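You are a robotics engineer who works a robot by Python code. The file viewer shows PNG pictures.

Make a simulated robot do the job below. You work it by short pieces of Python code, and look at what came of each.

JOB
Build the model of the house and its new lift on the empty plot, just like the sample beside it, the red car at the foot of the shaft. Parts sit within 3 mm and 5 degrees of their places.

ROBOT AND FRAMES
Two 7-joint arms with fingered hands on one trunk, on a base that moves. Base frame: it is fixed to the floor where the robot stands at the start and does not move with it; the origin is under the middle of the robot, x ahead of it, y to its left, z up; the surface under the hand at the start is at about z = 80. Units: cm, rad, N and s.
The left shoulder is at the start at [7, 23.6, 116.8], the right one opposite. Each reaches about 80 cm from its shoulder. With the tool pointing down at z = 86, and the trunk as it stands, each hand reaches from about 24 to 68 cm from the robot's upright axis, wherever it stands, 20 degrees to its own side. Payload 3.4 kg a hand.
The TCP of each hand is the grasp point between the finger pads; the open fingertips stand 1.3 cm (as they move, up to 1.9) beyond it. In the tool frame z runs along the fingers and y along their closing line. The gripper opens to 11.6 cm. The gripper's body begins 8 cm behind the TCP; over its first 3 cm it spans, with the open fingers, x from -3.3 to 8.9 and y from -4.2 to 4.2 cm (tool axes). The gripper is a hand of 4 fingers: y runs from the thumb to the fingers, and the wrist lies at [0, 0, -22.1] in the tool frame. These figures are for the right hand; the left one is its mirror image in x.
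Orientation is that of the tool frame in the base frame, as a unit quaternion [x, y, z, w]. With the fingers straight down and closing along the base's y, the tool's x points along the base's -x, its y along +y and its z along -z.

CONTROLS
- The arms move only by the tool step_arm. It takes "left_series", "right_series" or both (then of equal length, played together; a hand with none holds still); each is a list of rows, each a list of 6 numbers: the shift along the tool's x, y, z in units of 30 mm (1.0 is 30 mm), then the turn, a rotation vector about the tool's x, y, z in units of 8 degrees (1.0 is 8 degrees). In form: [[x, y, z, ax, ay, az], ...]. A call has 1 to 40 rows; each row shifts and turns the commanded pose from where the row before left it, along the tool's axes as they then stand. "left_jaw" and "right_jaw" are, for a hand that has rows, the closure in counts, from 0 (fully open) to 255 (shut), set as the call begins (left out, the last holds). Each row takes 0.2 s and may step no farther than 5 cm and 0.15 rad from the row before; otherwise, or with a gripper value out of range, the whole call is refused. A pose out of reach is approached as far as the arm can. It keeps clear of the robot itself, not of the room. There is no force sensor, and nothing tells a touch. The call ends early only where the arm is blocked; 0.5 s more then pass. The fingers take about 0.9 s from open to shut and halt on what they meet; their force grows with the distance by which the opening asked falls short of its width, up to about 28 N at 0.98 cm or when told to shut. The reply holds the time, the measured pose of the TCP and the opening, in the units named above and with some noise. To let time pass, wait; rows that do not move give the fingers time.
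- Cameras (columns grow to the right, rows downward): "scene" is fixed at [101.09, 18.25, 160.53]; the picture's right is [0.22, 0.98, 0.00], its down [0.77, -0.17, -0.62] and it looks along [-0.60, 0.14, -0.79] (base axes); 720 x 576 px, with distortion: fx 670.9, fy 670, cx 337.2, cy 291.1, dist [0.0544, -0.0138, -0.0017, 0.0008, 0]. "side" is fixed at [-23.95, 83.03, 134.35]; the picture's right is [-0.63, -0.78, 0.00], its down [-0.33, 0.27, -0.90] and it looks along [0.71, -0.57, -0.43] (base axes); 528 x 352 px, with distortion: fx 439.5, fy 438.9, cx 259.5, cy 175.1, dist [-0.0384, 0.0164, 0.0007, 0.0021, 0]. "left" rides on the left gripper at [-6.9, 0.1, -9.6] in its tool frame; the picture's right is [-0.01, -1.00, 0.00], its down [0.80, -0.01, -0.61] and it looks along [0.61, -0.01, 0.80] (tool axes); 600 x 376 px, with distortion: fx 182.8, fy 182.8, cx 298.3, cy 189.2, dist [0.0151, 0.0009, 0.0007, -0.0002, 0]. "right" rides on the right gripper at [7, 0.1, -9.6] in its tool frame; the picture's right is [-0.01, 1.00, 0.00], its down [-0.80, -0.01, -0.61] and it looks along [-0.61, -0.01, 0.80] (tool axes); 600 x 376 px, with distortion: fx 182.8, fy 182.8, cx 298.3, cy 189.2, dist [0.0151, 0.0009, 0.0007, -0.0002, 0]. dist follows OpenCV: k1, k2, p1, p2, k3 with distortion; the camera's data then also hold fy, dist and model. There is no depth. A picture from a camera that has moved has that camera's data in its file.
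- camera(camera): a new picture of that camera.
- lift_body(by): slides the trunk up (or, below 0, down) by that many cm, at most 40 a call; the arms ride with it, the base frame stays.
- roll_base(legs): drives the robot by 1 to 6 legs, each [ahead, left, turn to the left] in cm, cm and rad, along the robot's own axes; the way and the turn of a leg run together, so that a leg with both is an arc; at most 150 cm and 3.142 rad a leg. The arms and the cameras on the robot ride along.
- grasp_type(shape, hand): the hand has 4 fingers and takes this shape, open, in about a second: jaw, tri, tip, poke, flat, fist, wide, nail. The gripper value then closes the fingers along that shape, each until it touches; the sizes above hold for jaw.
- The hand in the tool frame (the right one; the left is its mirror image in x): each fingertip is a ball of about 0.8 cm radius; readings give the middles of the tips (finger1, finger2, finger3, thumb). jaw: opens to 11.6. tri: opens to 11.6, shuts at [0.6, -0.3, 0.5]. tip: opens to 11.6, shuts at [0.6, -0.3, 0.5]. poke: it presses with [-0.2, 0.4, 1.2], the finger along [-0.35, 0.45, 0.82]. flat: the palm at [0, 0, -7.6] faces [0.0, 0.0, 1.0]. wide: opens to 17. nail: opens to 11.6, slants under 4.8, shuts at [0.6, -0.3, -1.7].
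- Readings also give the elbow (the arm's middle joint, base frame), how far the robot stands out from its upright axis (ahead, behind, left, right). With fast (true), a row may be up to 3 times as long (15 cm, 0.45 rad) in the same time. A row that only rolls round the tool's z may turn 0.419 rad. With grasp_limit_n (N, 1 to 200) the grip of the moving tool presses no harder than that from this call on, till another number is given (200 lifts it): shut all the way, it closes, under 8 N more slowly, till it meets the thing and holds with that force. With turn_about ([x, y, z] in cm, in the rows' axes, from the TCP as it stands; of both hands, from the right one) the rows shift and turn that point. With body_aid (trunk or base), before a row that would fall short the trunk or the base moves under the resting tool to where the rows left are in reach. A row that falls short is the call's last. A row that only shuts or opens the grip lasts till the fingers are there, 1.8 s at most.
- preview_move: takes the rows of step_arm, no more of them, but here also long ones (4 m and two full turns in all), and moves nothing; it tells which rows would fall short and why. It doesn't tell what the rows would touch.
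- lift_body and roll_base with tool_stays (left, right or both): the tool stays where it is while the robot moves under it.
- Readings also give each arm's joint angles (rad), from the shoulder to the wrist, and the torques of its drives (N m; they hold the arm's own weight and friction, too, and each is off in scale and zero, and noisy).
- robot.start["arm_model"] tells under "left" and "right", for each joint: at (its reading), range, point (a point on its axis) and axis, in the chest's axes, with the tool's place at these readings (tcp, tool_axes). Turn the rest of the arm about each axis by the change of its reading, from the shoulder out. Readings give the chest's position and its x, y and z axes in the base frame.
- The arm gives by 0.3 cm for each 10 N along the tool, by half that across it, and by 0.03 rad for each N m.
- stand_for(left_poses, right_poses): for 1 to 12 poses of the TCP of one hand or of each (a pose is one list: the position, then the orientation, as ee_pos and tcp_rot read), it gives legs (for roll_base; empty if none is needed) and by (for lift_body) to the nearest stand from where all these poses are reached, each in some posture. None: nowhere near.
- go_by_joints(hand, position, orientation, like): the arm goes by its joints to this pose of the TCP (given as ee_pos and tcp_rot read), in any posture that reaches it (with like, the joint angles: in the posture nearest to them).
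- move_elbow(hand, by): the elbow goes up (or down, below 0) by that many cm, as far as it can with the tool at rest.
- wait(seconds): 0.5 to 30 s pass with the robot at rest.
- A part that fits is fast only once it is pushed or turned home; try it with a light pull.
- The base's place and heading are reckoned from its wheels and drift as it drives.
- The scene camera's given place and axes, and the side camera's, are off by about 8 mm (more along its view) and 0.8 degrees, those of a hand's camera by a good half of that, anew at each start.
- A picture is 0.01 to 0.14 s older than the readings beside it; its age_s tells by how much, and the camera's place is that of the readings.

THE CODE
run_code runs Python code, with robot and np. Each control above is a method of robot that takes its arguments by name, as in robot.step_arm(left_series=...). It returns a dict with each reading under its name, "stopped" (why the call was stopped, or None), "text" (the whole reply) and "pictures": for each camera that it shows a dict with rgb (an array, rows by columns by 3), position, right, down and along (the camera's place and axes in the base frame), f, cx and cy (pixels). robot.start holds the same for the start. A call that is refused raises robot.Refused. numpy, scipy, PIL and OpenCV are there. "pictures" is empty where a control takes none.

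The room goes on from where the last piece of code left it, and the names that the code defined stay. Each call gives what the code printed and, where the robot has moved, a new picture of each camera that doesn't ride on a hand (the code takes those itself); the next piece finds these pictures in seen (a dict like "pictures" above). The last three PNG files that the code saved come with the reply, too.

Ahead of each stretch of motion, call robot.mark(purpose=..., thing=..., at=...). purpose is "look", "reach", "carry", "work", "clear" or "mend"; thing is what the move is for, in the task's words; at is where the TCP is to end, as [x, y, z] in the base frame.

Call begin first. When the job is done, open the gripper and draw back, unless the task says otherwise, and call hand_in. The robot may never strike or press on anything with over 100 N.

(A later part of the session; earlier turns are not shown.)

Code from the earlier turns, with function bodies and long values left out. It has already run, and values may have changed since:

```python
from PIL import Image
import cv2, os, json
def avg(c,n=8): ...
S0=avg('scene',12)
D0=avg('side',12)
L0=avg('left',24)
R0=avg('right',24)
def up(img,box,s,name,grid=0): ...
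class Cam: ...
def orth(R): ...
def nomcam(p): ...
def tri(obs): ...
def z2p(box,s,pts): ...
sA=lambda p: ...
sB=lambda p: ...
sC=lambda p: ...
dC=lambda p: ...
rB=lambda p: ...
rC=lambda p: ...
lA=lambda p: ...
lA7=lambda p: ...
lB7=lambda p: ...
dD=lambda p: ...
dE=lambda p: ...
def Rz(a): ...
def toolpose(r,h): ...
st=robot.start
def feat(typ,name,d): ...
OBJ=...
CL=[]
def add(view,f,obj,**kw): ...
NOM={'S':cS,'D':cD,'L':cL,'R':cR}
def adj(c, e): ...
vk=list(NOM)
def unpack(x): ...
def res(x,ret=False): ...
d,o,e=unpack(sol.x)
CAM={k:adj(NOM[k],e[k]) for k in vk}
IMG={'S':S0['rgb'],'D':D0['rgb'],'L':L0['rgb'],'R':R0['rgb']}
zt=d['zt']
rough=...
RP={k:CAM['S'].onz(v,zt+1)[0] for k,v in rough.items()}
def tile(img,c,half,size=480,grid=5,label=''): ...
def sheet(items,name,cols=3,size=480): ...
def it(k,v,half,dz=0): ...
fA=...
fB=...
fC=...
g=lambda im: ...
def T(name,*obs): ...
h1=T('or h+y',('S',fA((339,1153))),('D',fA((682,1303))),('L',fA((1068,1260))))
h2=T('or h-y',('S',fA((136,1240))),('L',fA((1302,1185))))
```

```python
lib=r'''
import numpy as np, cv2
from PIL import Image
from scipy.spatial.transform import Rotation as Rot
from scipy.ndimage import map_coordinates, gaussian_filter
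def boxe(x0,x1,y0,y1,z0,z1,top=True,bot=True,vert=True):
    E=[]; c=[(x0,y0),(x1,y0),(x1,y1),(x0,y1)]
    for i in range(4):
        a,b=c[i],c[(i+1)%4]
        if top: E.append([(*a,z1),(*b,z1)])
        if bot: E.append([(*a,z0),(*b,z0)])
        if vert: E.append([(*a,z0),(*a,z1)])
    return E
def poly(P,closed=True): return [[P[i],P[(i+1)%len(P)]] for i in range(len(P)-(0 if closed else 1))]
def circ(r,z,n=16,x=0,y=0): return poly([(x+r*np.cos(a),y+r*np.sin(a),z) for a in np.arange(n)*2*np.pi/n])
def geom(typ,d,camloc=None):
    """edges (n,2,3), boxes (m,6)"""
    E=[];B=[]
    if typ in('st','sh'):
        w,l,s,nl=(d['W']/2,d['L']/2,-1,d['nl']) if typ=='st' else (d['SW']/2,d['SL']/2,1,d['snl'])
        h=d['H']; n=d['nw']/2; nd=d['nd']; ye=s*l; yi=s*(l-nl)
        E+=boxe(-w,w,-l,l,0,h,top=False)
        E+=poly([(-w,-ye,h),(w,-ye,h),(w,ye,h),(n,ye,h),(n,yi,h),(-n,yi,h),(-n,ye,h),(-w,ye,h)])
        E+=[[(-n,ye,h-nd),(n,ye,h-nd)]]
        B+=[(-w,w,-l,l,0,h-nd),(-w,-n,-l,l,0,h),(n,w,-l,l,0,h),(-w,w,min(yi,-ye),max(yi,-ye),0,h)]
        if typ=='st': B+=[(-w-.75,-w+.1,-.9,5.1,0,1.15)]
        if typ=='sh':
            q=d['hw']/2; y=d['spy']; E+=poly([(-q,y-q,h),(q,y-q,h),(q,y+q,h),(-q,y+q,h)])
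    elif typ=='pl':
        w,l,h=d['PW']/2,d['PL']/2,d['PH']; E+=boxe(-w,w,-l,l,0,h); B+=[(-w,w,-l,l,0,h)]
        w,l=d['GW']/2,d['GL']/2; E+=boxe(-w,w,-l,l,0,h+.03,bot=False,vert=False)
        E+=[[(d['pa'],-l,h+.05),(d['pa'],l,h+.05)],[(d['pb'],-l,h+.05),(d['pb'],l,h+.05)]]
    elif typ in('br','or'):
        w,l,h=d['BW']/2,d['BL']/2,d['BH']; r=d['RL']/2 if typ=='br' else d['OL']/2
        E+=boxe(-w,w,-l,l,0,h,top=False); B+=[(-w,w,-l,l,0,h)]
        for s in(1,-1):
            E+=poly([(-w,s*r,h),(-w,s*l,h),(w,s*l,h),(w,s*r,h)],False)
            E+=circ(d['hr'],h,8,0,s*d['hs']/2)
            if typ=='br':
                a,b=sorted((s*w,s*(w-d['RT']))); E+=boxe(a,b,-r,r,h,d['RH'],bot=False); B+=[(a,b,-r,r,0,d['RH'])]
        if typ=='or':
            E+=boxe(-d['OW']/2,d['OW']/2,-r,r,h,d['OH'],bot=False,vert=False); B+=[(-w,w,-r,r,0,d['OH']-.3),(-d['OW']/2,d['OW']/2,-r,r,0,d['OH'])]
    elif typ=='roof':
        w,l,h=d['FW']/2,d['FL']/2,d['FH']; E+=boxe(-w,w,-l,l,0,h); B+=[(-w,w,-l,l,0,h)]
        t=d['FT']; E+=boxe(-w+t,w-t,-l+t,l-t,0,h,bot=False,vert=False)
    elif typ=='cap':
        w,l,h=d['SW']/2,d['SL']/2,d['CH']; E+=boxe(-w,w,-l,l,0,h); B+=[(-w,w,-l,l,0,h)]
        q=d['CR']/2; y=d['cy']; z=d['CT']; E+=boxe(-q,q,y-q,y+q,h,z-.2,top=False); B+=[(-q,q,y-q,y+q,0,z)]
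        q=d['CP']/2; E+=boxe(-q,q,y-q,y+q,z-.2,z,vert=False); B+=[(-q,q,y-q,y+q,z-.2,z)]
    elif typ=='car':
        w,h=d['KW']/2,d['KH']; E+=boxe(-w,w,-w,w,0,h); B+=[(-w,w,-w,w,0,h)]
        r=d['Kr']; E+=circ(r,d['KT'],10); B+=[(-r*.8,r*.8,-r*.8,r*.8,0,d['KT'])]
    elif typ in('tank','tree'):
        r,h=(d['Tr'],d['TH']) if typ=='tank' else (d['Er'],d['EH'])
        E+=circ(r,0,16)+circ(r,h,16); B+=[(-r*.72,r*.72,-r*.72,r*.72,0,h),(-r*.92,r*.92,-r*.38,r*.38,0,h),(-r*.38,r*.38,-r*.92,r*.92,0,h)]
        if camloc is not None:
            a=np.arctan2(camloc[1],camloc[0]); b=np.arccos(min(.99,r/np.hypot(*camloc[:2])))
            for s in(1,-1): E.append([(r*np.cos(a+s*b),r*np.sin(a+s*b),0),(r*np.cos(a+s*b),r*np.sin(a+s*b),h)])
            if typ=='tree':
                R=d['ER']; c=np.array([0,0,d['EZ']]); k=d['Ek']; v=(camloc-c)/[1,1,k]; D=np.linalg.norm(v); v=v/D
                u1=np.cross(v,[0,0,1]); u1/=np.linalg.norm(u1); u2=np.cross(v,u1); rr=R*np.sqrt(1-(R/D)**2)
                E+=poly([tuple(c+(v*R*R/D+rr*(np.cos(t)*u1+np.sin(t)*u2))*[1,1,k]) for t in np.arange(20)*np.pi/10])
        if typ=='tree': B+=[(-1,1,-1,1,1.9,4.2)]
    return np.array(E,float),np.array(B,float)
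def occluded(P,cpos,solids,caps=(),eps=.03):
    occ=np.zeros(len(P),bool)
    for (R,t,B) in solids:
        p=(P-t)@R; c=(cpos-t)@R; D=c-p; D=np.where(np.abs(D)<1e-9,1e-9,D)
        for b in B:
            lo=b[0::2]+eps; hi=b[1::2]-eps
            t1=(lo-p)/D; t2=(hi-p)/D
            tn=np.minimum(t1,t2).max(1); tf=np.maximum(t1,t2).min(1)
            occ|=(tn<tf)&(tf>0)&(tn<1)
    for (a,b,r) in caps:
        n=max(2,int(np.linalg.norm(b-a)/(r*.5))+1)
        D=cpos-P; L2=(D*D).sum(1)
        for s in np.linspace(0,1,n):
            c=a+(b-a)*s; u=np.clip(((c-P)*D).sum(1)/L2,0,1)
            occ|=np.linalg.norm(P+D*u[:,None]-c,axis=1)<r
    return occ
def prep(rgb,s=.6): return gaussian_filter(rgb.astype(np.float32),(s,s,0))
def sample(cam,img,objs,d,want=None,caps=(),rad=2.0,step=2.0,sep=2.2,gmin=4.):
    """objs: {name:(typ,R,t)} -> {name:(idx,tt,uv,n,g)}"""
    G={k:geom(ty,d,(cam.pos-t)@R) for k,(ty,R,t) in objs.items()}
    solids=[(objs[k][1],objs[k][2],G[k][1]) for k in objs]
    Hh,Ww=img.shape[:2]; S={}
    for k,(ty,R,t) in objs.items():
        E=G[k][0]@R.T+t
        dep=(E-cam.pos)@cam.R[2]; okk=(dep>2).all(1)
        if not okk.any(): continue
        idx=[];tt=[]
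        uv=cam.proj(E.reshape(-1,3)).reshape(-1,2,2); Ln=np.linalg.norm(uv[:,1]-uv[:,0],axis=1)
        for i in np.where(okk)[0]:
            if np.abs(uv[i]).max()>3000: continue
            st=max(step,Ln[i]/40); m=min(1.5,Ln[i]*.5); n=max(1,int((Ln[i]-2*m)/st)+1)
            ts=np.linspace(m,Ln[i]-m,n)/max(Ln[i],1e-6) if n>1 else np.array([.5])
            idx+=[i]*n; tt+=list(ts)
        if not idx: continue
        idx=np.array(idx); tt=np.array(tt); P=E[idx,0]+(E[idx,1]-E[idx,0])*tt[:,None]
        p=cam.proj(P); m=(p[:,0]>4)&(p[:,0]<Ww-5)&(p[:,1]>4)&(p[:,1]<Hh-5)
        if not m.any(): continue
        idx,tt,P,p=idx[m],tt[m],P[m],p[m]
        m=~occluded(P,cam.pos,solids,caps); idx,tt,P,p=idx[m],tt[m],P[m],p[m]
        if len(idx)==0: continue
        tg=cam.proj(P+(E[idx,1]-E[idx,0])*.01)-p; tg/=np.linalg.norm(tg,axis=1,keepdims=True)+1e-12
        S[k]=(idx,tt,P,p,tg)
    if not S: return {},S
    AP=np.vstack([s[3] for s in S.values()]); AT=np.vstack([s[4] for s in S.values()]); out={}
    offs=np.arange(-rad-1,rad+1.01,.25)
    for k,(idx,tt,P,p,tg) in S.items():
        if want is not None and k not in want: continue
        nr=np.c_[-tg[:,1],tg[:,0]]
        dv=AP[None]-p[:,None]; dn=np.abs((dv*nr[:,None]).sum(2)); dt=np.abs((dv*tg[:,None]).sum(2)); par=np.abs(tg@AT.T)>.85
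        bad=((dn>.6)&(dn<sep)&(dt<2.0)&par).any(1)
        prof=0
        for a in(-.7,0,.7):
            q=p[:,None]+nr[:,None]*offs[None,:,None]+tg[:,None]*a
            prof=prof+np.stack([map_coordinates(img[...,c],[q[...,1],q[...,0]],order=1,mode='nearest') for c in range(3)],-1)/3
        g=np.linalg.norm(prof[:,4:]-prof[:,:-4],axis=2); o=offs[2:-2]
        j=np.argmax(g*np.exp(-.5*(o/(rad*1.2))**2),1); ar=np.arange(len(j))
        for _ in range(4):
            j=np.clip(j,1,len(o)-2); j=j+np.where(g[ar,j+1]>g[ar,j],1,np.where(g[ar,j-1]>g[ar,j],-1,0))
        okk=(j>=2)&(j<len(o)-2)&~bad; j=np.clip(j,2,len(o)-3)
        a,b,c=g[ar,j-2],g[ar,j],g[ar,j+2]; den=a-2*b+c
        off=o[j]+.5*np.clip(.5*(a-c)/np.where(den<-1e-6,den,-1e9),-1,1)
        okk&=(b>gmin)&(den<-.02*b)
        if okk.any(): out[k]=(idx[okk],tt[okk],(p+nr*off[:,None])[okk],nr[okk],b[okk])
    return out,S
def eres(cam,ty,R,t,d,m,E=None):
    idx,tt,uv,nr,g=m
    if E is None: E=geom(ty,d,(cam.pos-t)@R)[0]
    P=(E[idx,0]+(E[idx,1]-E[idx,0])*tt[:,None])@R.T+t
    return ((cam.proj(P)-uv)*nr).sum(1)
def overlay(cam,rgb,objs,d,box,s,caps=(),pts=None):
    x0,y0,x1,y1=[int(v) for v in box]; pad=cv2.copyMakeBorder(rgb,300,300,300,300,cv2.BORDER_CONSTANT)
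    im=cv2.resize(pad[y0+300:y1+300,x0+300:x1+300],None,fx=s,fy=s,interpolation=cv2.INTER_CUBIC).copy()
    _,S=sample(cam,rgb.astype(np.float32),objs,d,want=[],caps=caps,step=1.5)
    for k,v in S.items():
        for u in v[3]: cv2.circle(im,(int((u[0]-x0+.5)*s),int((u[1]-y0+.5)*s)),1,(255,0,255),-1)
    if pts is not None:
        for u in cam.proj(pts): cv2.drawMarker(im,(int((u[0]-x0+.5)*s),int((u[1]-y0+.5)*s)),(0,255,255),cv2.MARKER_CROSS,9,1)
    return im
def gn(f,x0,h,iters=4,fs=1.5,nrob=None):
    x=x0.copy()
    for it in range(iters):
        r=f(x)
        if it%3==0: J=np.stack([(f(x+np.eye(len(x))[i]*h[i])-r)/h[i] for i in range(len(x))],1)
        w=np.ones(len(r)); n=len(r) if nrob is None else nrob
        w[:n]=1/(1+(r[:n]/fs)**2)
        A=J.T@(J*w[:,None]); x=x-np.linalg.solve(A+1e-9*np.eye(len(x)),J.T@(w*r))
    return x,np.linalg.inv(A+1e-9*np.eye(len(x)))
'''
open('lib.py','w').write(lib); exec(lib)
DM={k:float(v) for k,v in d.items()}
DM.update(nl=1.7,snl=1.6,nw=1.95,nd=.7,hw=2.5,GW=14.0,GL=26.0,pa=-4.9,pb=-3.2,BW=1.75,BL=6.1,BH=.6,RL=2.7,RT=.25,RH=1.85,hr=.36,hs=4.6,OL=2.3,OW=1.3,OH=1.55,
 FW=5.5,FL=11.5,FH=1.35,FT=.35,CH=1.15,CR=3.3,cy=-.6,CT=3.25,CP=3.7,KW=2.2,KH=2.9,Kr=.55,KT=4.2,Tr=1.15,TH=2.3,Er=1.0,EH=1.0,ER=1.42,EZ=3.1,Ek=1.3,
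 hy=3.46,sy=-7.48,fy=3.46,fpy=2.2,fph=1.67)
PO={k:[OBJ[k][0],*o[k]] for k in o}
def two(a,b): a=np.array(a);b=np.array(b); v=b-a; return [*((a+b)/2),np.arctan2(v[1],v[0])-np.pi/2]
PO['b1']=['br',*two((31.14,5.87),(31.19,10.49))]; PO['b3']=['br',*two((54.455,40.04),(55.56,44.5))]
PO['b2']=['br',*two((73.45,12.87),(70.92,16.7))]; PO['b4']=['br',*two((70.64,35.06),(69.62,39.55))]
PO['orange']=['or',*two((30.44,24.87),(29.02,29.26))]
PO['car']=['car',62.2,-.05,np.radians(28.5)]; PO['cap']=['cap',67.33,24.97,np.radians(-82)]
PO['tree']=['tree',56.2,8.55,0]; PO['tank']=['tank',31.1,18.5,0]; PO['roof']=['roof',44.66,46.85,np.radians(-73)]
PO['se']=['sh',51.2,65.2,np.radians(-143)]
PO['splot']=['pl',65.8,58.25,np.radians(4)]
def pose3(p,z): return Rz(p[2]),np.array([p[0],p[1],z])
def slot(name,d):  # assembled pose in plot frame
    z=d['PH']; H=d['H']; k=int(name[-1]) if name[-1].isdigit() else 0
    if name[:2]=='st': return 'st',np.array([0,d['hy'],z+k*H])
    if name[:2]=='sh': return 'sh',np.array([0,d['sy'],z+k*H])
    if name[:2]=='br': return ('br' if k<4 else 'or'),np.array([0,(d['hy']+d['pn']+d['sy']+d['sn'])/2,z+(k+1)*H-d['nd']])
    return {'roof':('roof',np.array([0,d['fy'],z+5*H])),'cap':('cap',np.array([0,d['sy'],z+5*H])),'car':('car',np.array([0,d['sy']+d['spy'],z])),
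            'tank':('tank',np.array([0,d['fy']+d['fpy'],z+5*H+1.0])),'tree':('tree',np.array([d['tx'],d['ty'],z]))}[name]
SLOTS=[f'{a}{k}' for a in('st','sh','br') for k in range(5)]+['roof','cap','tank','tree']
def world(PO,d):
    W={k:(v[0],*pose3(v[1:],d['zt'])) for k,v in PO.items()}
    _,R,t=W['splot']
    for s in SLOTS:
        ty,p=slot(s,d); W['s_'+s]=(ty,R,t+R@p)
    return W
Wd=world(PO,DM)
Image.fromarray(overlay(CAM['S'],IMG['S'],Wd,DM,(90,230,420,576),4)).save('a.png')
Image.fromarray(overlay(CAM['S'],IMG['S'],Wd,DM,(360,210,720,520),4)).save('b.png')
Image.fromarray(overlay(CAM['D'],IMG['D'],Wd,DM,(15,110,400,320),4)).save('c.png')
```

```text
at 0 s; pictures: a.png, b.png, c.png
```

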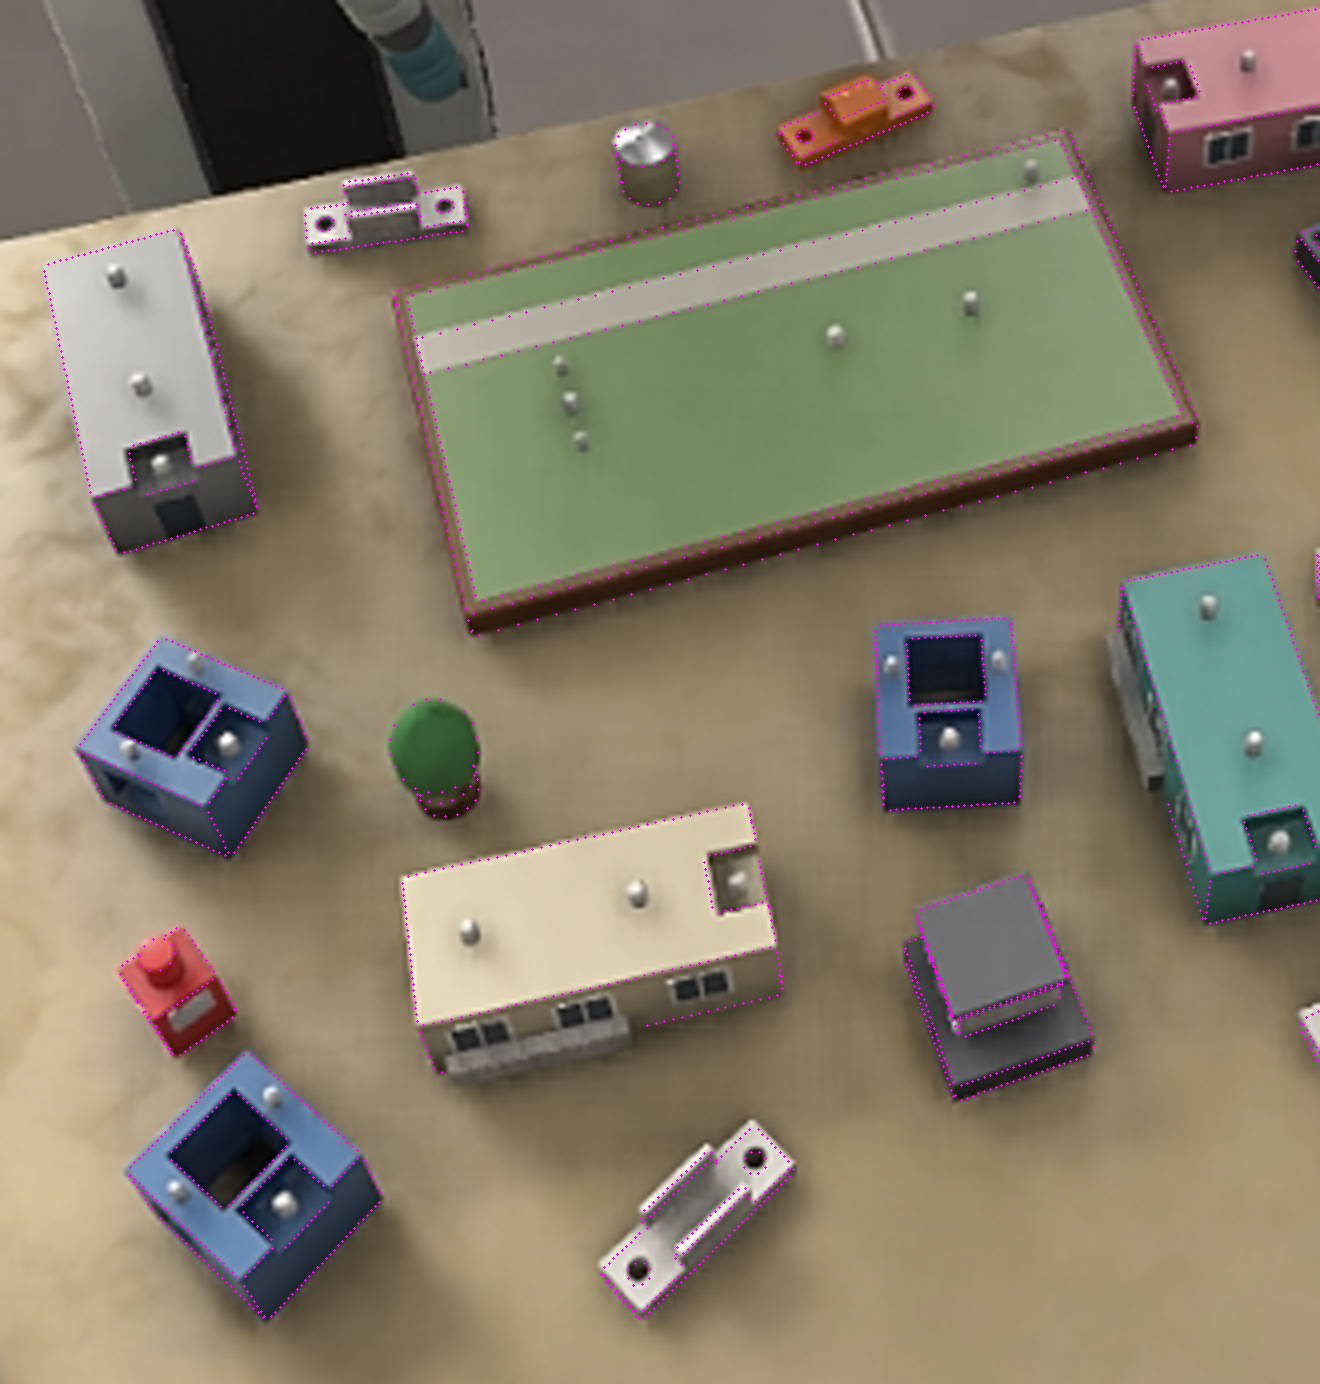

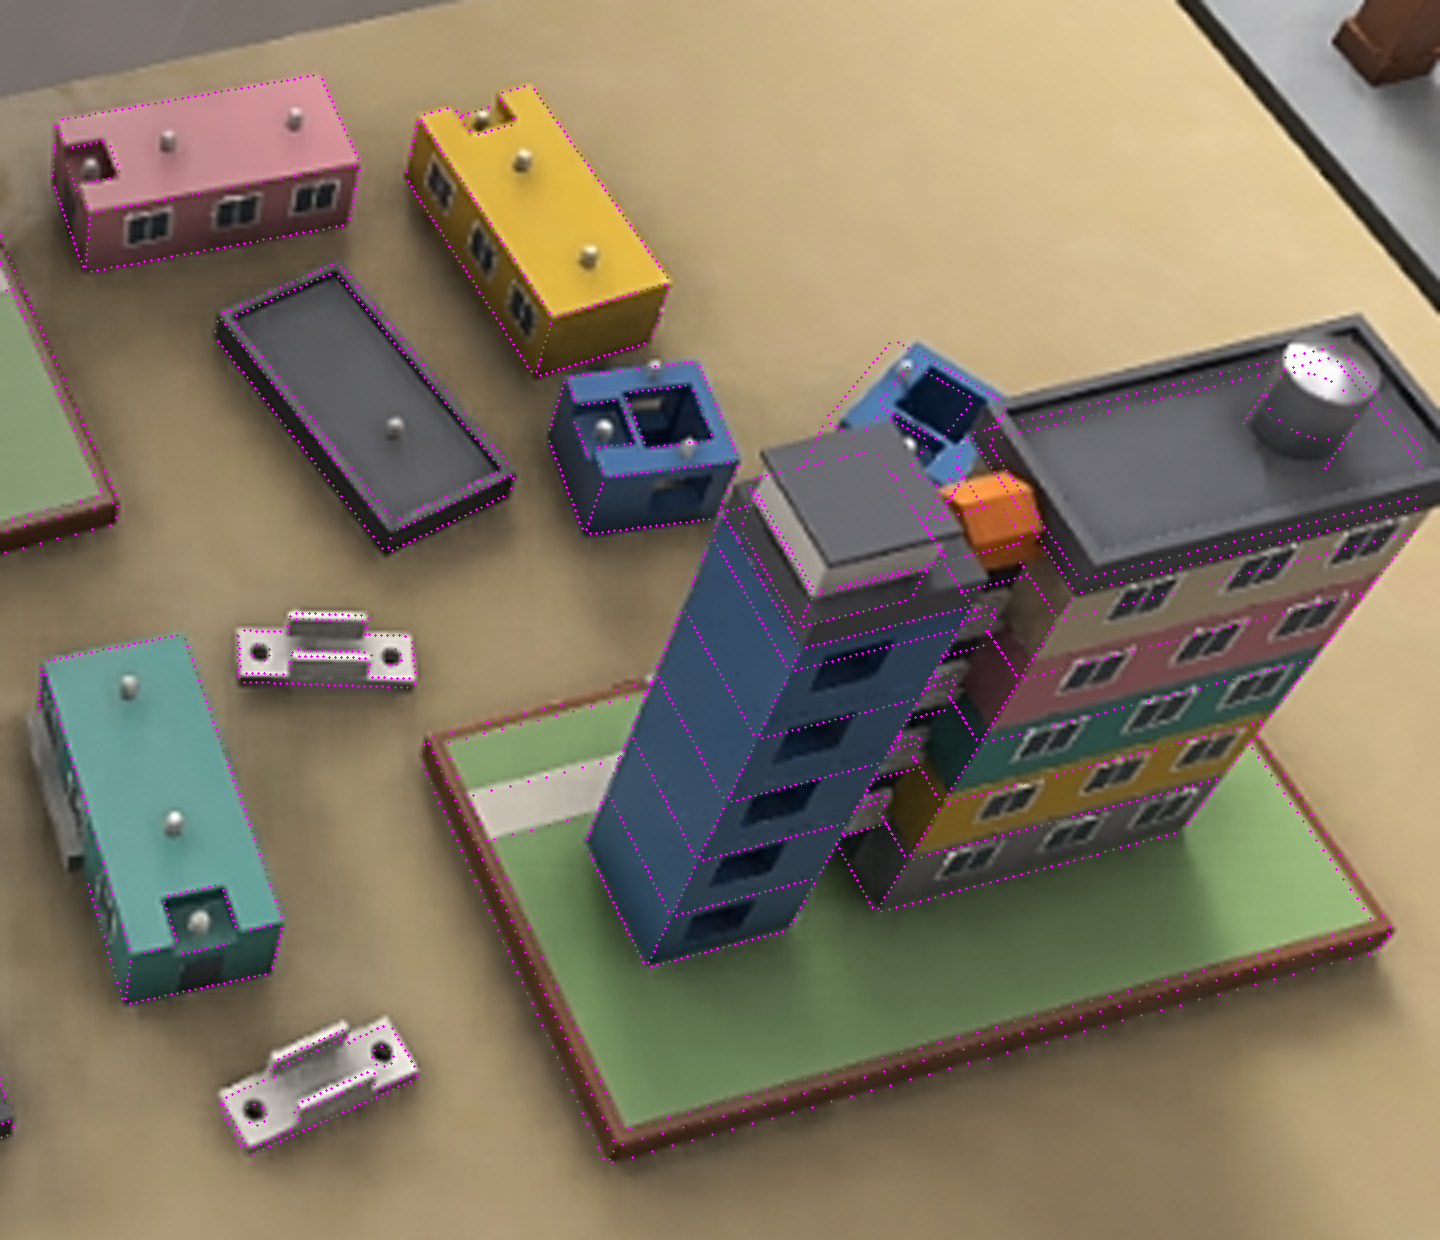

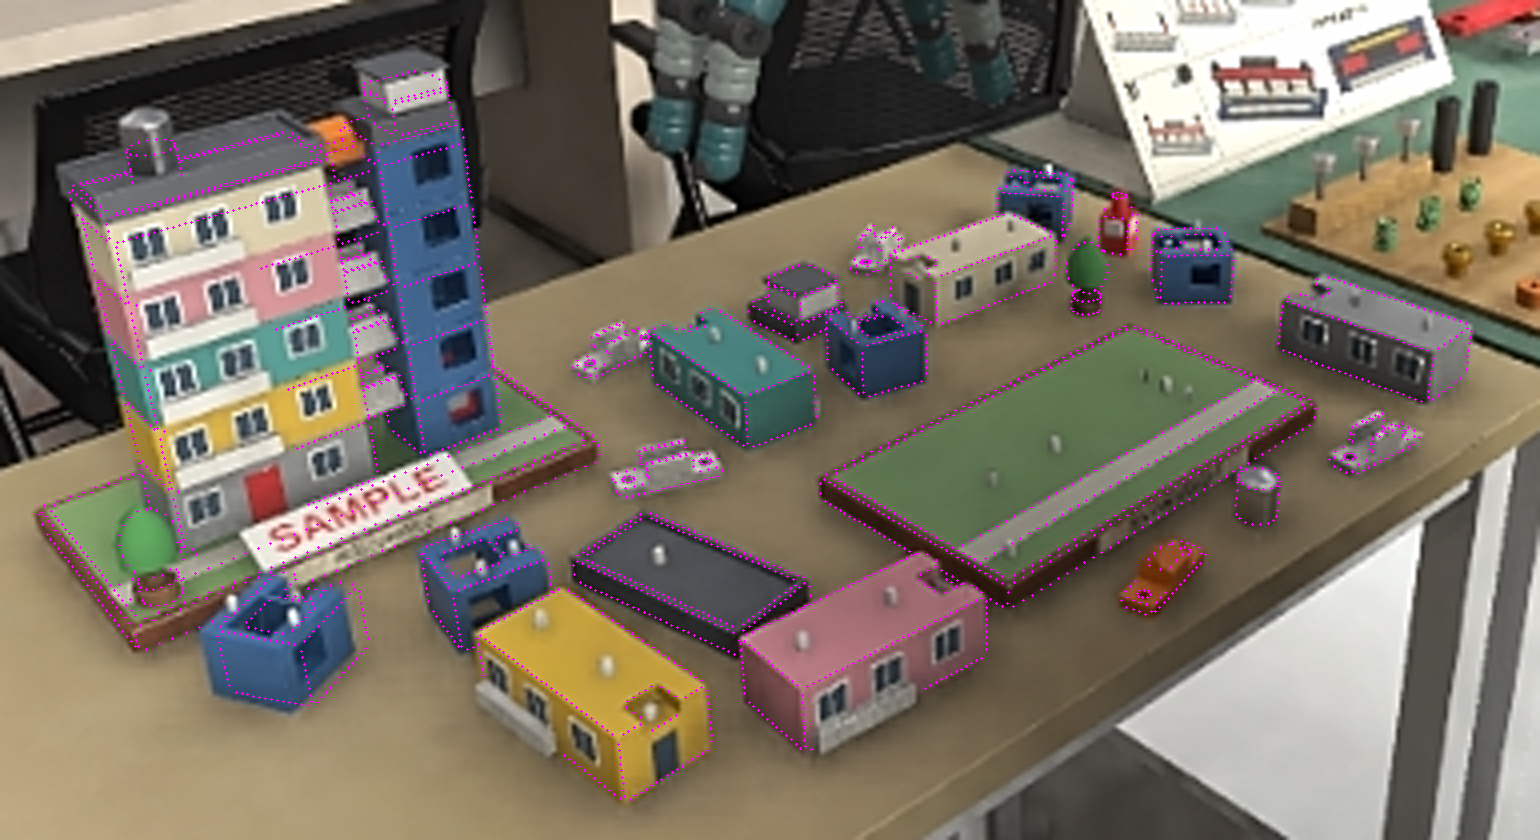

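```python
DM['Hp']=3.73
def slot(name,d):
    z=d['PH']; H=d['Hp']; k=int(name[-1]) if name[-1].isdigit() else 0
    if name[:2]=='st': return 'st',np.array([0,d['hy'],z+k*H])
    if name[:2]=='sh': return 'sh',np.array([0,d['sy'],z+k*H])
    if name[:2]=='br': return ('br' if k<4 else 'or'),np.array([0,(d['hy']+d['pn']+d['sy']+d['sn'])/2,z+k*H+d['H']-d['nd']])
    return {'roof':('roof',np.array([0,d['fy'],z+5*H])),'cap':('cap',np.array([0,d['sy'],z+5*H])),'car':('car',np.array([0,d['sy']+d['spy'],z])),
            'tank':('tank',np.array([0,d['fy']+d['fpy'],z+5*H+1.0])),'tree':('tree',np.array([d['tx'],d['ty'],z]))}[name]
PO['se']=['sh',51.3,65.75,np.radians(-141)]
def feat2(typ,n,d):
    if typ=='pl':
        h=d['PH']
        return np.array({'p+':(d['sp'],d['sy']+d['spy'],h+d['hps']),'p-':(-d['sp'],d['sy']+d['spy'],h+d['hps']),'pc':(0,d['sy']+d['spy'],h+d['hp']),
            'mid':(0,d['hy']+d['p1'],h+d['hp']),'far':(0,d['hy']+d['p2'],h+d['hp']),'tree':(d['tx'],d['ty'],h+d['hp'])}[n])
    if typ=='roof': return np.array([0,d['fpy'],d['fph']])
    return feat(typ,n,d)
PIN=[c for c in CL if c[2][0] not in 'TB']+[('S','roof','pin',fC((279,750))),('D','roof','pin',fC((674,683))),('R','roof','pin',fC((1202,770))),
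   ('S','se','p+',sC((905,367))),('D','se','p+',fC((1243,1058))),('D','se','p-',fC((1090,1024)))]
def fingercaps(t,R,tips,hand):
    C=[]
    for p in tips:
        p=np.array(p,float); b=np.array([np.sign(p[0])*1.9,np.sign(p[1])*3.0,-8.]); kn=np.array([p[0],p[1]+np.sign(p[1])*(0.9 if abs(p[1])>5 else 2.0),-4.])
        C+=[(t+R@p,t+R@kn,1.25),(t+R@kn,t+R@b,1.7)]
    for y in(-1.5,1.5): C.append((t+R@[0,y,-10.5],t+R@[0,y,-14],3.6))
    C.append((t+R@[0,0,-14],t+R@[0,0,-24],5.5))
    s=1 if hand=='right' else -1
    return C,[(t+R@[s*4,0,-10.5],t+R@[s*7.5,0,-10.3],1.6)]
def allcaps(r,camkey,off=None):
    out=[]
    for h in('left','right'):
        t,R=toolpose(r,h); a,b=fingercaps(t,R,r[h+'_fingertips'],h)
        if camkey==h[0].upper(): out+=a[:-3]+[(t+R@[0,y,-10.5],t+R@[0,y,-14],3.3) for y in(-1.5,1.5)]
        else: out+=a+b+[(t+R@[0,0,-22],np.array(r[h+'_elbow']),6.)]
    return out
VIEWS=[dict(k=k,nom=NOM[k],rgb=IMG[k],img=prep(IMG[k]),names=None,stand=0,caps=allcaps(st,k),pins=[c for c in PIN if c[0]==k],e=np.zeros(6)) for k in 'SDLR']
CE={k:np.r_[NOM[k].R@e[k][:3],e[k][3:]] for k in 'SDLR'}
STAND={0:np.zeros(3)}
def o2w(s): return Rz(s[2]),np.array([s[0],s[1],0])
def vcam(v,CE,STAND,ev=None):
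    c=v['nom']; E=CE[v['k']]
    pos=c.pos+E[:3]@c.R; R=Rot.from_rotvec(E[3:]).as_matrix()@c.R
    if v['k'] in 'LR':
        ev=v['e'] if ev is None else ev
        pos=pos+ev[:3]; R=R@Rot.from_rotvec(ev[3:]).as_matrix().T
        A,b=o2w(STAND[v['stand']]); pos=A@pos+b; R=R@A.T
    return Cam(pos,R,c.p)
FIX={'q1','qs','qx'}
def BA(views,rounds=2,rad=2.0,dims=None,verbose=True,sv=(.03,.0007),stands=()):
    global DM,PO,CE,STAND
    dk=[k for k in DM if k not in FIX] if dims is None else list(dims); ok=list(PO); hv=[i for i,v in enumerate(views) if v['k'] in 'LR']
    def unp(x):
        d=dict(DM); d.update(zip(dk,x[:len(dk)])); i=len(dk)
        po={k:[PO[k][0],*x[i+3*j:i+3*j+3]] for j,k in enumerate(ok)}; i+=3*len(ok)
        ce={k:x[i+6*j:i+6*j+6] for j,k in enumerate('SDLR')}; i+=24
        sd=dict(STAND); sd.update({s:x[i+3*j:i+3*j+3] for j,s in enumerate(stands)}); i+=3*len(stands)
        ev={j:x[i+6*n:i+6*n+6] for n,j in enumerate(hv)}
        return d,po,ce,sd,ev
    for rd in range(rounds):
        x0=np.concatenate([[DM[k] for k in dk]]+[PO[k][1:] for k in ok]+[CE[k] for k in 'SDLR']+[STAND[s] for s in stands]+[views[j]['e'] for j in hv])
        W=world(PO,DM); M=[]
        for v in views:
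            c=vcam(v,CE,STAND); ob={k:W[k] for k in W if v['names'] is None or k in v['names'] or k[:2]=='s_'}
            want=set(ob); ob.update(v.get('extra',{}))
            M.append(sample(c,v['img'],ob,DM,want=want,caps=v['caps'],rad=rad)[0])
        nrob=sum(len(m[0]) for mm in M for m in mm.values())+2*sum(len(v['pins']) for v in views)
        cache={}
        def f(x):
            d,po,ce,sd,ev=unp(x); W=world(po,d); r=[]; dkey=x[:len(dk)].tobytes(); GE={}
            for j,(v,mm) in enumerate(zip(views,M)):
                c=vcam(v,ce,sd,ev.get(j)); ck=c.pos.tobytes()+c.R.tobytes()
                for k,m in mm.items():
                    ty,R,t=W[k]; key=dkey+ck+R.tobytes()+t.tobytes(); h=cache.get((j,k))
                    if h is not None and h[0]==key: r.append(h[1]); continue
                    E=None
                    if ty not in('tank','tree'):
                        if ty not in GE: GE[ty]=geom(ty,d)[0]
                        E=GE[ty]
                    q=eres(c,ty,R,t,d,m,E)/.35*np.minimum(1,m[4]/15)*(.5 if k[:2]=='s_' else 1)
                    if h is None: cache[(j,k)]=(key,q)
                    r.append(q)
                for _,ob,n,uv in v['pins']:
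                    ty,R,t=W[ob]; r.append((c.proj(R@feat2(ty,n,d)+t)[0]-uv)/.3)
            for k in 'SDLR':
                s=(.6,.009) if k in 'SD' else (.3,.005); r+=[ce[k][:3]/s[0],ce[k][3:]/s[1]]
            for j in hv: r+=[ev[j][:3]/sv[0],ev[j][3:]/sv[1]]
            r.append((x[:len(dk)]-x0[:len(dk)])/.15)
            r.append((x[len(dk):len(dk)+3*len(ok)]-x0[len(dk):len(dk)+3*len(ok)])/1.)
            return np.concatenate(r)
        x,C=gn(f,x0,np.full(len(x0),1e-4),iters=3,nrob=nrob)
        r=f(x)[:nrob]; DM,PO,CE,STAND,ev=unp(x)
        for j in hv: views[j]['e']=ev[j]
        if verbose: print('n',nrob,'med',np.median(np.abs(r)).round(2),'rms',np.sqrt(np.mean(r**2)).round(2))
    return C
import time; t0=time.time()
BA(VIEWS,2,3.0); BA(VIEWS,3,1.6); print(time.time()-t0)
def show():
    print({k:round(float(v),2) for k,v in DM.items()})
    for k,v in PO.items(): print(k,np.array(v[1:3]),np.degrees(v[3]).round(1))
    for k in CE: print(k,CE[k][:3],np.degrees(CE[k][3:]))
show()
Wd=world(PO,DM); CAM={v['k']:vcam(v,CE,STAND) for v in VIEWS}
Image.fromarray(overlay(CAM['S'],IMG['S'],Wd,DM,(360,210,720,520),4)).save('b.png')
Image.fromarray(overlay(CAM['R'],IMG['R'],Wd,DM,(220,0,600,240),4,caps=VIEWS[3]['caps'])).save('c.png')
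```

```text
n 7652 med 0.57 rms 2.36
n 7369 med 0.49 rms 2.29
n 7955 med 0.35 rms 0.95
n 8425 med 0.36 rms 0.95
n 8642 med 0.38 rms 0.95
70.72591996192932
{'zt': 79.18, 'PW': 14.79, 'PL': 26.85, 'PH': 1.58, 'W': 4.99, 'L': 11.0, 'H': 3.79, 'p1': -1.61, 'p2': 3.6, 'pn': -4.71, 'hp': 0.56, 'hn': -0.3, 'SW': 4.59, 'SL': 4.99, 'sp': 1.76, 'spy': -0.62, 'sn': 1.7, 'q1': 1.87, 'qs': -8.13, 'qx': -0.01, 'tx': -5.49, 'ty': 11.31, 'hps': 0.55, 'nl': 1.6, 'snl': 1.87, 'nw': 2.11, 'nd': 0.81, 'hw': 2.52, 'GW': 13.97, 'GL': 26.02, 'pa': -5.02, 'pb': -3.23, 'BW': 1.94, 'BL': 6.08, 'BH': 0.75, 'RL': 2.71, 'RT': 0.29, 'RH': 1.98, 'hr': 0.33, 'hs': 4.61, 'OL': 2.09, 'OW': 1.97, 'OH': 1.66, 'FW': 5.4, 'FL': 11.58, 'FH': 1.48, 'FT': 0.03, 'CH': 1.38, 'CR': 3.33, 'cy': -0.61, 'CT': 3.38, 'CP': 3.9, 'KW': 2.19, 'KH': 2.86, 'Kr': 0.55, 'KT': 4.42, 'Tr': 1.16, 'TH': 2.56, 'Er': 1.06, 'EH': 0.93, 'ER': 1.42, 'EZ': 3.03, 'Ek': 1.48, 'hy': 3.49, 'sy': -7.5, 'fy': 3.51, 'fpy': 2.01, 'fph': 1.92, 'Hp': 3.84}
plot [41.73  22.525] 5.8
grey [38.676 -0.422] 98.9
cream [63.202 12.963] 181.5
pink [33.138 43.912] 1.5
yellow [38.598 55.734] -81.7
teal [60.444 34.591] 91.2
sa [53.832  0.854] -36.7
sb [68.888  2.344] -50.8
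sc [57.762 25.398] -98.3
sd [49.517 55.937] 177.1
b1 [31.2    8.335] -0.4
b3 [55.001 42.366] -13.9
b2 [72.006 14.936] 33.4
b4 [69.937 37.452] 12.8
orange [29.767 27.173] 18.6
car [62.143  0.087] 29.0
cap [67.259 25.124] -82.8
tree [56.183  8.687] -0.4
tank [31.138 18.685] 0.3
roof [44.69  46.896] -73.5
se [51.426 65.882] -146.1
splot [65.689 58.474] 4.1
S [-0.515 -0.363 -0.394] [-0.448  0.507  0.755]
D [-0.073  0.2    0.735] [ 0.006 -0.341 -0.134]
L [-0.123 -0.139 -0.078] [-0.27   0.075  0.03 ]
R [ 0.07  -0.169 -0.223] [ 0.422 -0.169  0.05 ]
at 0 s; pictures: b.png, c.png
```

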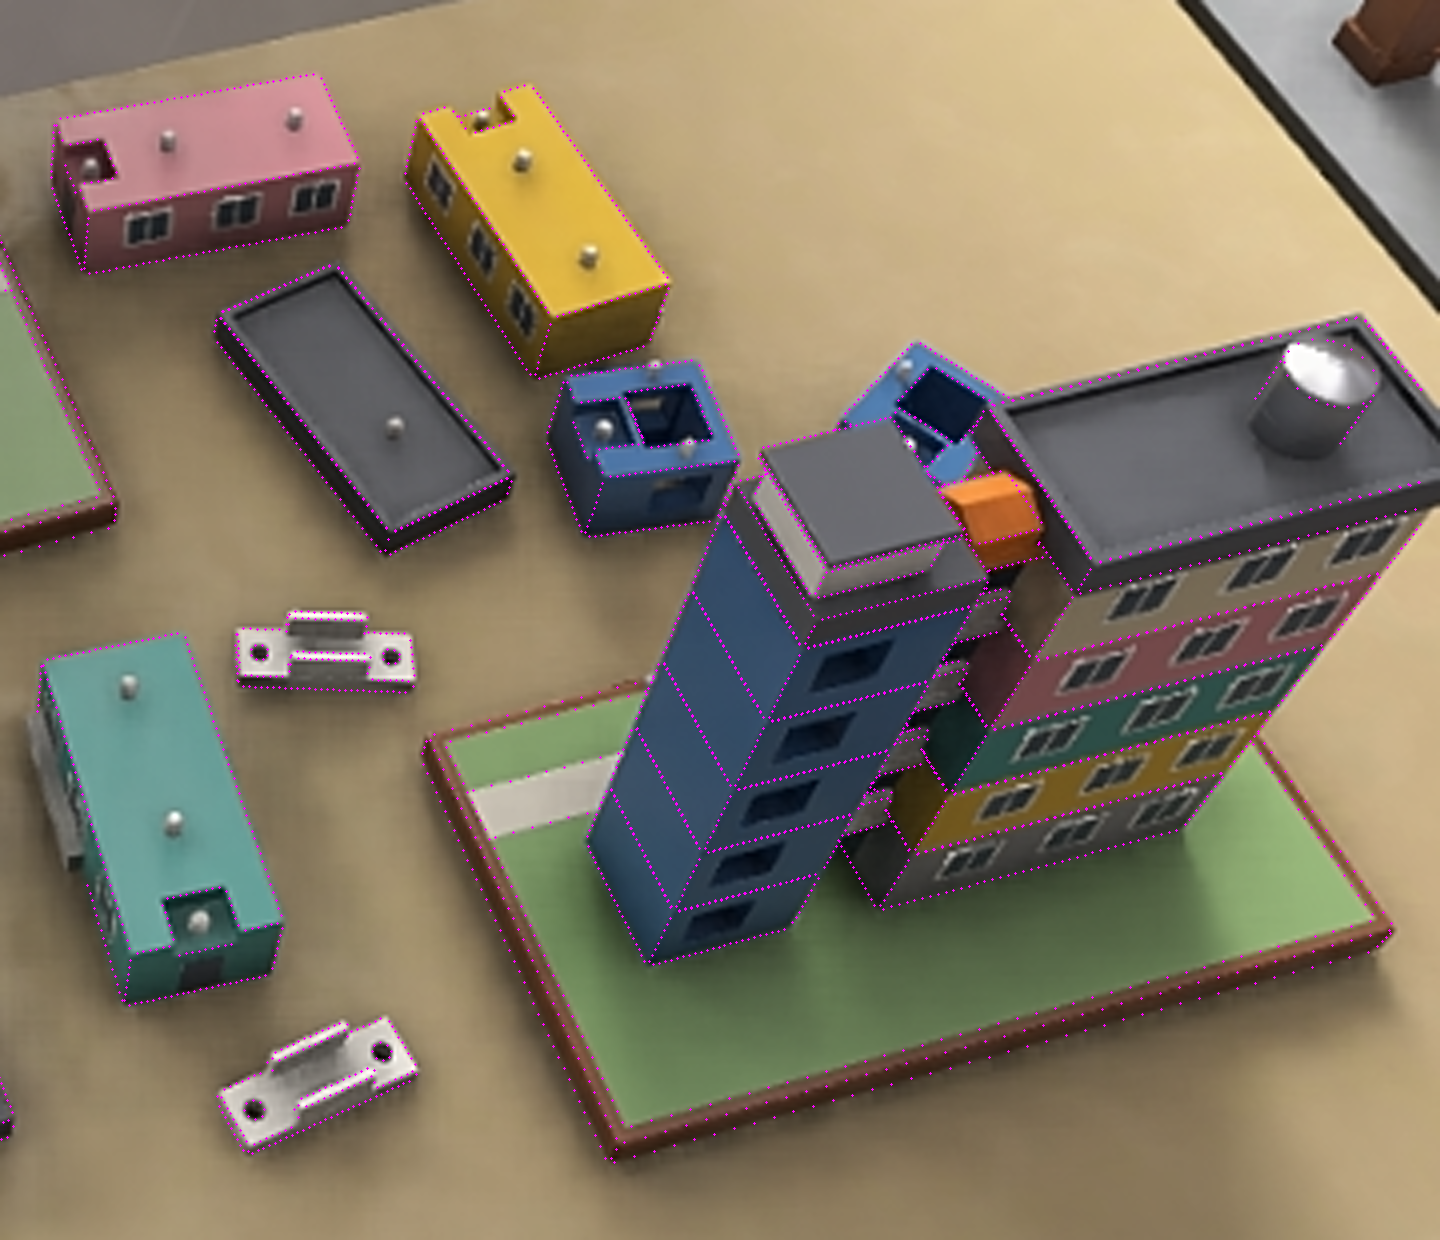

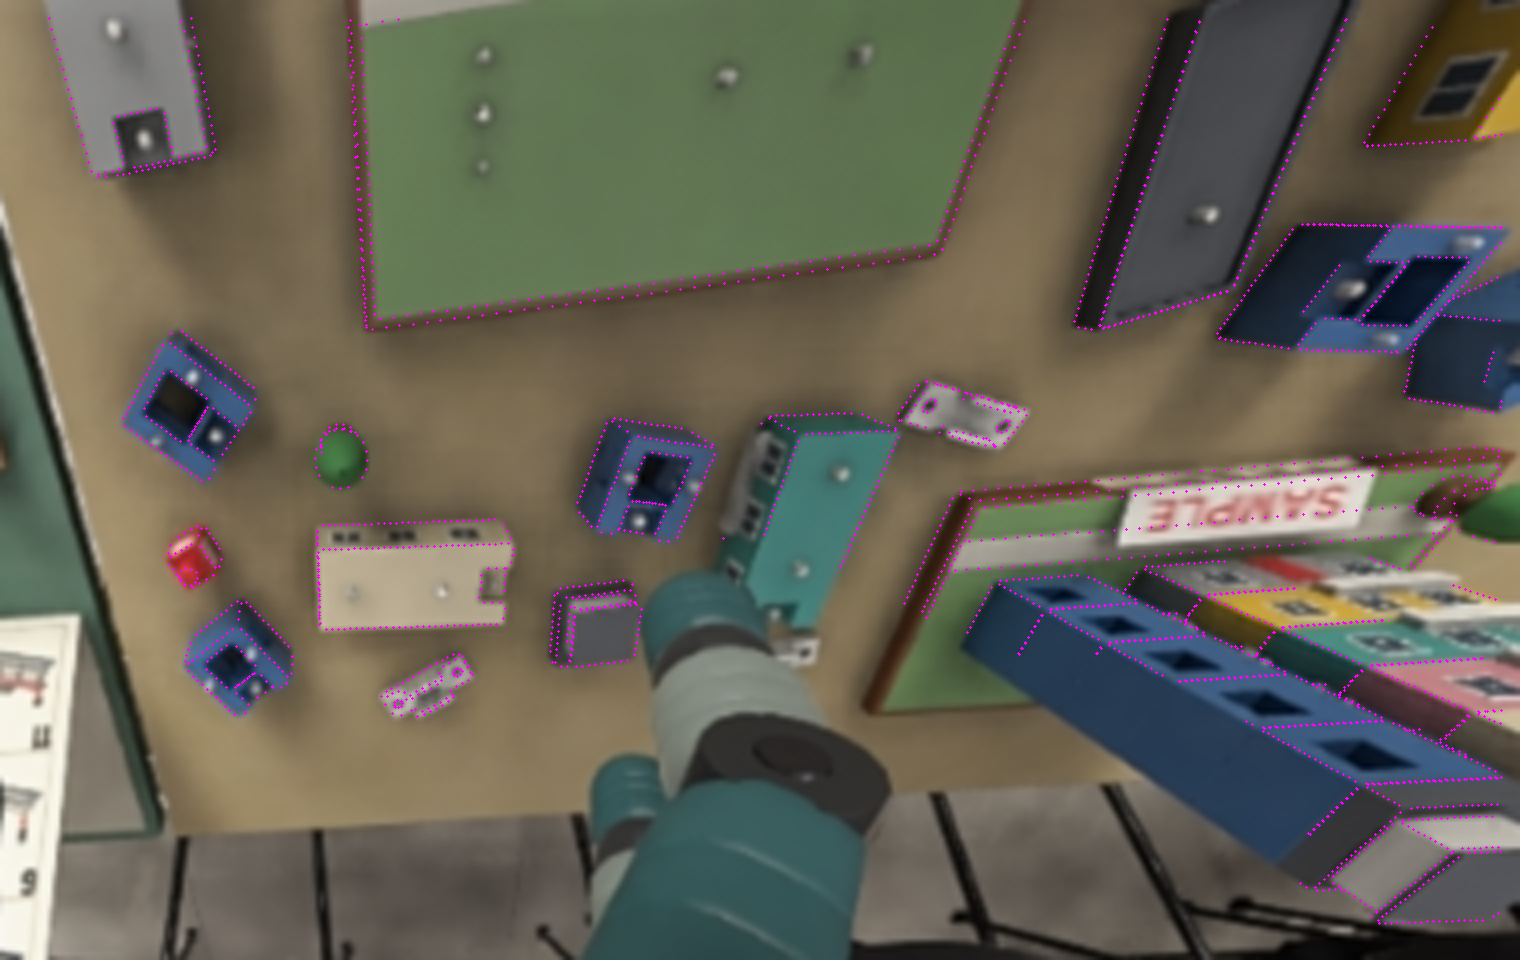

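```python
DM.update(FT=.35,OW=1.3,OL=2.2); FIX|={'FT','OW'}
RD=np.diag([-1.,1,-1])
def Rt(psi): return Rz(np.radians(psi))@RD
def qof(R): return Rot.from_matrix(R).as_quat()
def rel(p,psi,stand):
    A=Rz(-stand[2]); q=A@(np.array(p)-[stand[0],stand[1],0])+[.41,0,0]
    return [*q,*qof(Rt(psi-np.degrees(stand[2])))]
zt=DM['zt']
def pk(n,h,flip=0): return [PO[n][1],PO[n][2],zt+h],np.degrees(PO[n][3])+90+flip
t0=time.time()
for stand in [(0,0,0),(12,26,0),(16,26,0)]:
    print('stand',stand)
    for hand,names in(('right',['car','tree','grey','sa','sb','sc','b1','b2','cream','cap','tank','orange','teal']),('left',['yellow','teal','pink','sd','se','b3','b4','roof','orange','cap','tank'])):
        out=[]
        for n in names:
            p,psi=pk(n,2)
            try:
                r=robot.stand_for(**{hand+'_poses':[rel(p,psi,stand)]}); out.append((n,r.get('legs'),r.get('by')))
            except robot.Refused as ex: out.append((n,str(ex)))
        print(hand,out)
print(r); print(time.time()-t0)
```

```text
stand (0, 0, 0)
right [('car', [[15.0, 22.5, 0.0]], 0.0), ('tree', [[7.5, 15.0, 0.0]], -10.0), ('grey', [], 0.0), ('sa', [[7.5, 15.0, 0.0]], 0.0), ('sb', [[22.5, 30.0, 0.0]], 0.0), ('sc', [[15.0, 22.5, 0.0]], 0.0), ('b1', [], 0.0), ('b2', [[22.5, 30.0, 0.0]], 0.0), ('cream', [[15.0, 22.5, 0.0]], 0.0), ('cap', [[22.5, 30.0, 0.0]], 0.0), ('tank', [[0.0, 7.5, 0.0]], 0.0), ('orange', [[0.0, 15.0, 0.0]], 0.0), ('teal', [[22.5, 30.0, 0.0]], 0.0)]
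left [('yellow', [], -10.0), ('teal', [[7.5, 15.0, 0.0]], -10.0), ('pink', [], 0.0), ('sd', [[7.5, 15.0, 0.0]], 0.0), ('se', [[7.5, 15.0, 0.0]], -10.0), ('b3', [[7.5, 15.0, 0.0]], 0.0), ('b4', [[22.5, 30.0, 0.0]], 0.0), ('roof', [], 0.0), ('orange', [], 0.0), ('cap', [[15.0, 22.5, 0.0], [0.0, 0.0, -0.262]], 0.0), ('tank', [], 0.0)]
stand (12, 26, 0)
right [('car', [], 0.0), ('tree', [], 0.0), ('grey', [], 0.0), ('sa', [], 0.0), ('sb', [[0.0, 0.0, 0.262]], 0.0), ('sc', [], -10.0), ('b1', [], 10.0), ('b2', [[0.0, 0.0, 0.524]], 0.0), ('cream', [], -10.0), ('cap', [[7.5, 15.0, 0.0]], 0.0), ('tank', [], 0.0), ('orange', [], 0.0), ('teal', [[7.5, 15.0, 0.0]], 0.0)]
left [('yellow', [], 0.0), ('teal', [], 0.0), ('pink', [], 10.0), ('sd', [], 0.0), ('se', [], 0.0), ('b3', [], 0.0), ('b4', [[0.0, 0.0, -0.262]], -10.0), ('roof', [], 0.0), ('orange', [], 0.0), ('cap', [[0.0, 0.0, -0.524]], 0.0), ('tank', [], 0.0)]
stand (16, 26, 0)
right [('car', [], 0.0), ('tree', [], 0.0), ('grey', [], 10.0), ('sa', [], 0.0), ('sb', [], -10.0), ('sc', [], 0.0), ('b1', [], 10.0), ('b2', [[0.0, 0.0, 0.262]], 0.0), ('cream', [], 0.0), ('cap', [[0.0, 0.0, 0.262]], 0.0), ('tank', [], 10.0), ('orange', [], 10.0), ('teal', [[0.0, 0.0, 0.262]], 0.0)]
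left [('yellow', [], 10.0), ('teal', [], 0.0), ('pink', [], 10.0), ('sd', [], 0.0), ('se', [], 0.0), ('b3', [], 0.0), ('b4', [[0.0, 0.0, -0.262]], 0.0), ('roof', [], 0.0), ('orange', [], 10.0), ('cap', [[0.0, 0.0, -0.262]], 0.0), ('tank', [], 10.0)]
{'stopped': None, 'text': 'legs: []\nby: 10.0', 'legs': [], 'by': 10.0, 'pictures': {}}
30.892462491989136
at 0 s; pictures: scene, side
```

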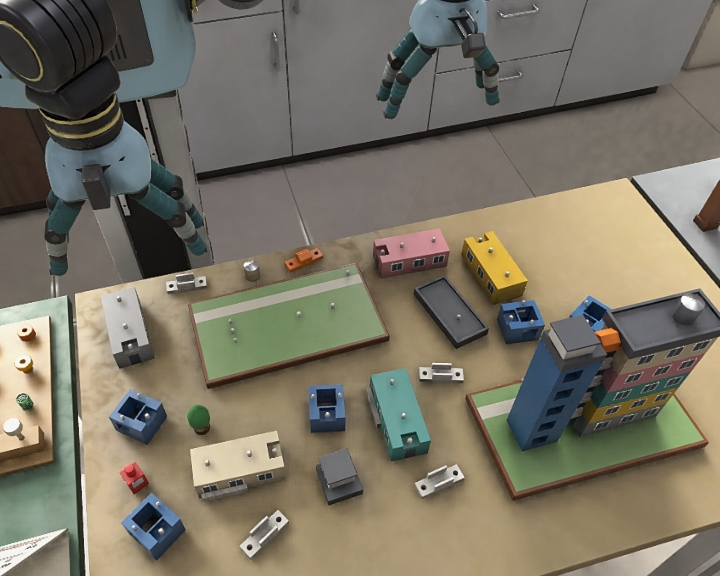

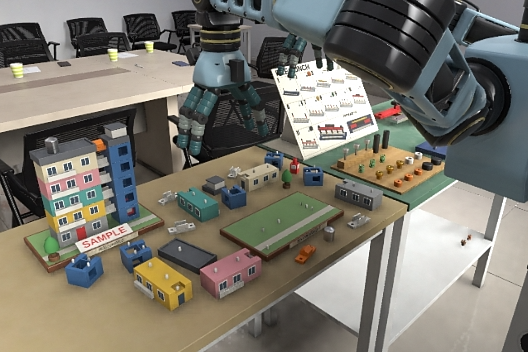

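```python
AM=st['arm_model']
def fk(h,q):
    m=AM[h]; R=np.eye(3); t=np.zeros(3); pts=[];axs=[]
    for i in range(7):
        a=np.array(m['axis'][i]); a=a/np.linalg.norm(a); p=np.array(m['point'][i])
        pts.append(R@p+t); axs.append(R@a)
        Ri=Rot.from_rotvec(a*(q[i]-m['at'][i])).as_matrix()
        t=R@(p-Ri@p)+t; R=R@Ri
    return R@np.array(m['tcp'])+t, R@orth(np.array(m['tool_axes']).T), np.array(pts), np.array(axs)
for h in AM:
    for e4 in(.035,.3,.6,1,2,2.513):
        q=np.array(AM[h]['at']); q[3]=e4; _,_,p,_=fk(h,q); print(h,e4,np.linalg.norm(p[5]-p[1]).round(1),end='; ')
    print()
def rows_to(p0,R0,wps):
    rows=[]; p=np.array(p0,float); R=R0.copy()
    for (p1,R1) in wps:
        rows.append([*(R.T@(np.array(p1)-p)/3),*(np.degrees(Rot.from_matrix(R.T@R1).as_rotvec())/8)]); p=np.array(p1,float); R=R1
    return [[float(v) for v in r] for r in rows]
def relp(p,stand): return Rz(-stand[2])@(np.array(p)-[stand[0],stand[1],0])+[.41,0,0]
def prev(hand,n,stand,h=2,dz=0,flip=0):
    p,psi=pk(n,h,flip); p=relp(p,stand)-[0,0,dz]; psi-=np.degrees(stand[2]); t,R=toolpose(st,hand)
    s=-1 if hand=='right' else 1
    wps=[([40,s*22,100],Rt(psi/2)),([p[0],p[1],p[2]+8],Rt(psi)),(p,Rt(psi))]
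    return robot.preview_move(**{hand+'_series':rows_to(t,R,wps)})
r=prev('right','b2',(13,26,0)); print(r)
r=prev('right','b1',(13,26,0)); print(r)
```

```text
left 0.035 57.8; left 0.3 57.9; left 0.6 56.8; left 1 53.4; left 2 36.1; left 2.513 23.5; 
right 0.035 57.8; right 0.3 57.9; right 0.6 56.8; right 1 53.4; right 2 36.1; right 2.513 23.5; 
{'stopped': None, 'text': 'every row is in reach\nright fingertips at the last pose, as now bent (base frame): [[54.8, -16.4, 80.7], [52.7, -13.3, 80.7], [63.7, -6.0, 80.8], [65.8, -9.2, 80.8]]', 'every row is in reach': '', 'right fingertips at the last pose, as now bent (base frame)': [[54.8, -16.4, 80.7], [52.7, -13.3, 80.7], [63.7, -6.0, 80.8], [65.8, -9.2, 80.8]], 'pictures': {}}
{'stopped': None, 'text': 'right hand would fall short: row 2, 3 (row 2: joint 4 at its end (1 is at the shoulder); short by 13.3 cm and 0.419 rad; the last pose is in reach with the trunk moved by 10.0 cm; with body_aid the robot looks for a place from which the rows are in reach)\nright fingertips at the last pose, as now bent (base frame): [[11.9, -19.7, 80.7], [11.9, -15.9, 80.7], [25.1, -16.0, 80.7], [25.1, -19.8, 80.7]]', 'right hand would fall short': 'row 2, 3 (row 2: joint 4 at its end (1 is at the shoulder); short by 13.3 cm and 0.419 rad; the last pose is in reach with the trunk moved by 10.0 cm; with body_aid the robot looks for a place from which the rows are in reach)', 'right fingertips at the last pose, as now bent (base frame)': [[11.9, -19.7, 80.7], [11.9, -15.9, 80.7], [25.1, -16.0, 80.7], [25.1, -19.8, 80.7]], 'pictures': {}}
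at 0 s; pictures: scene, side
```

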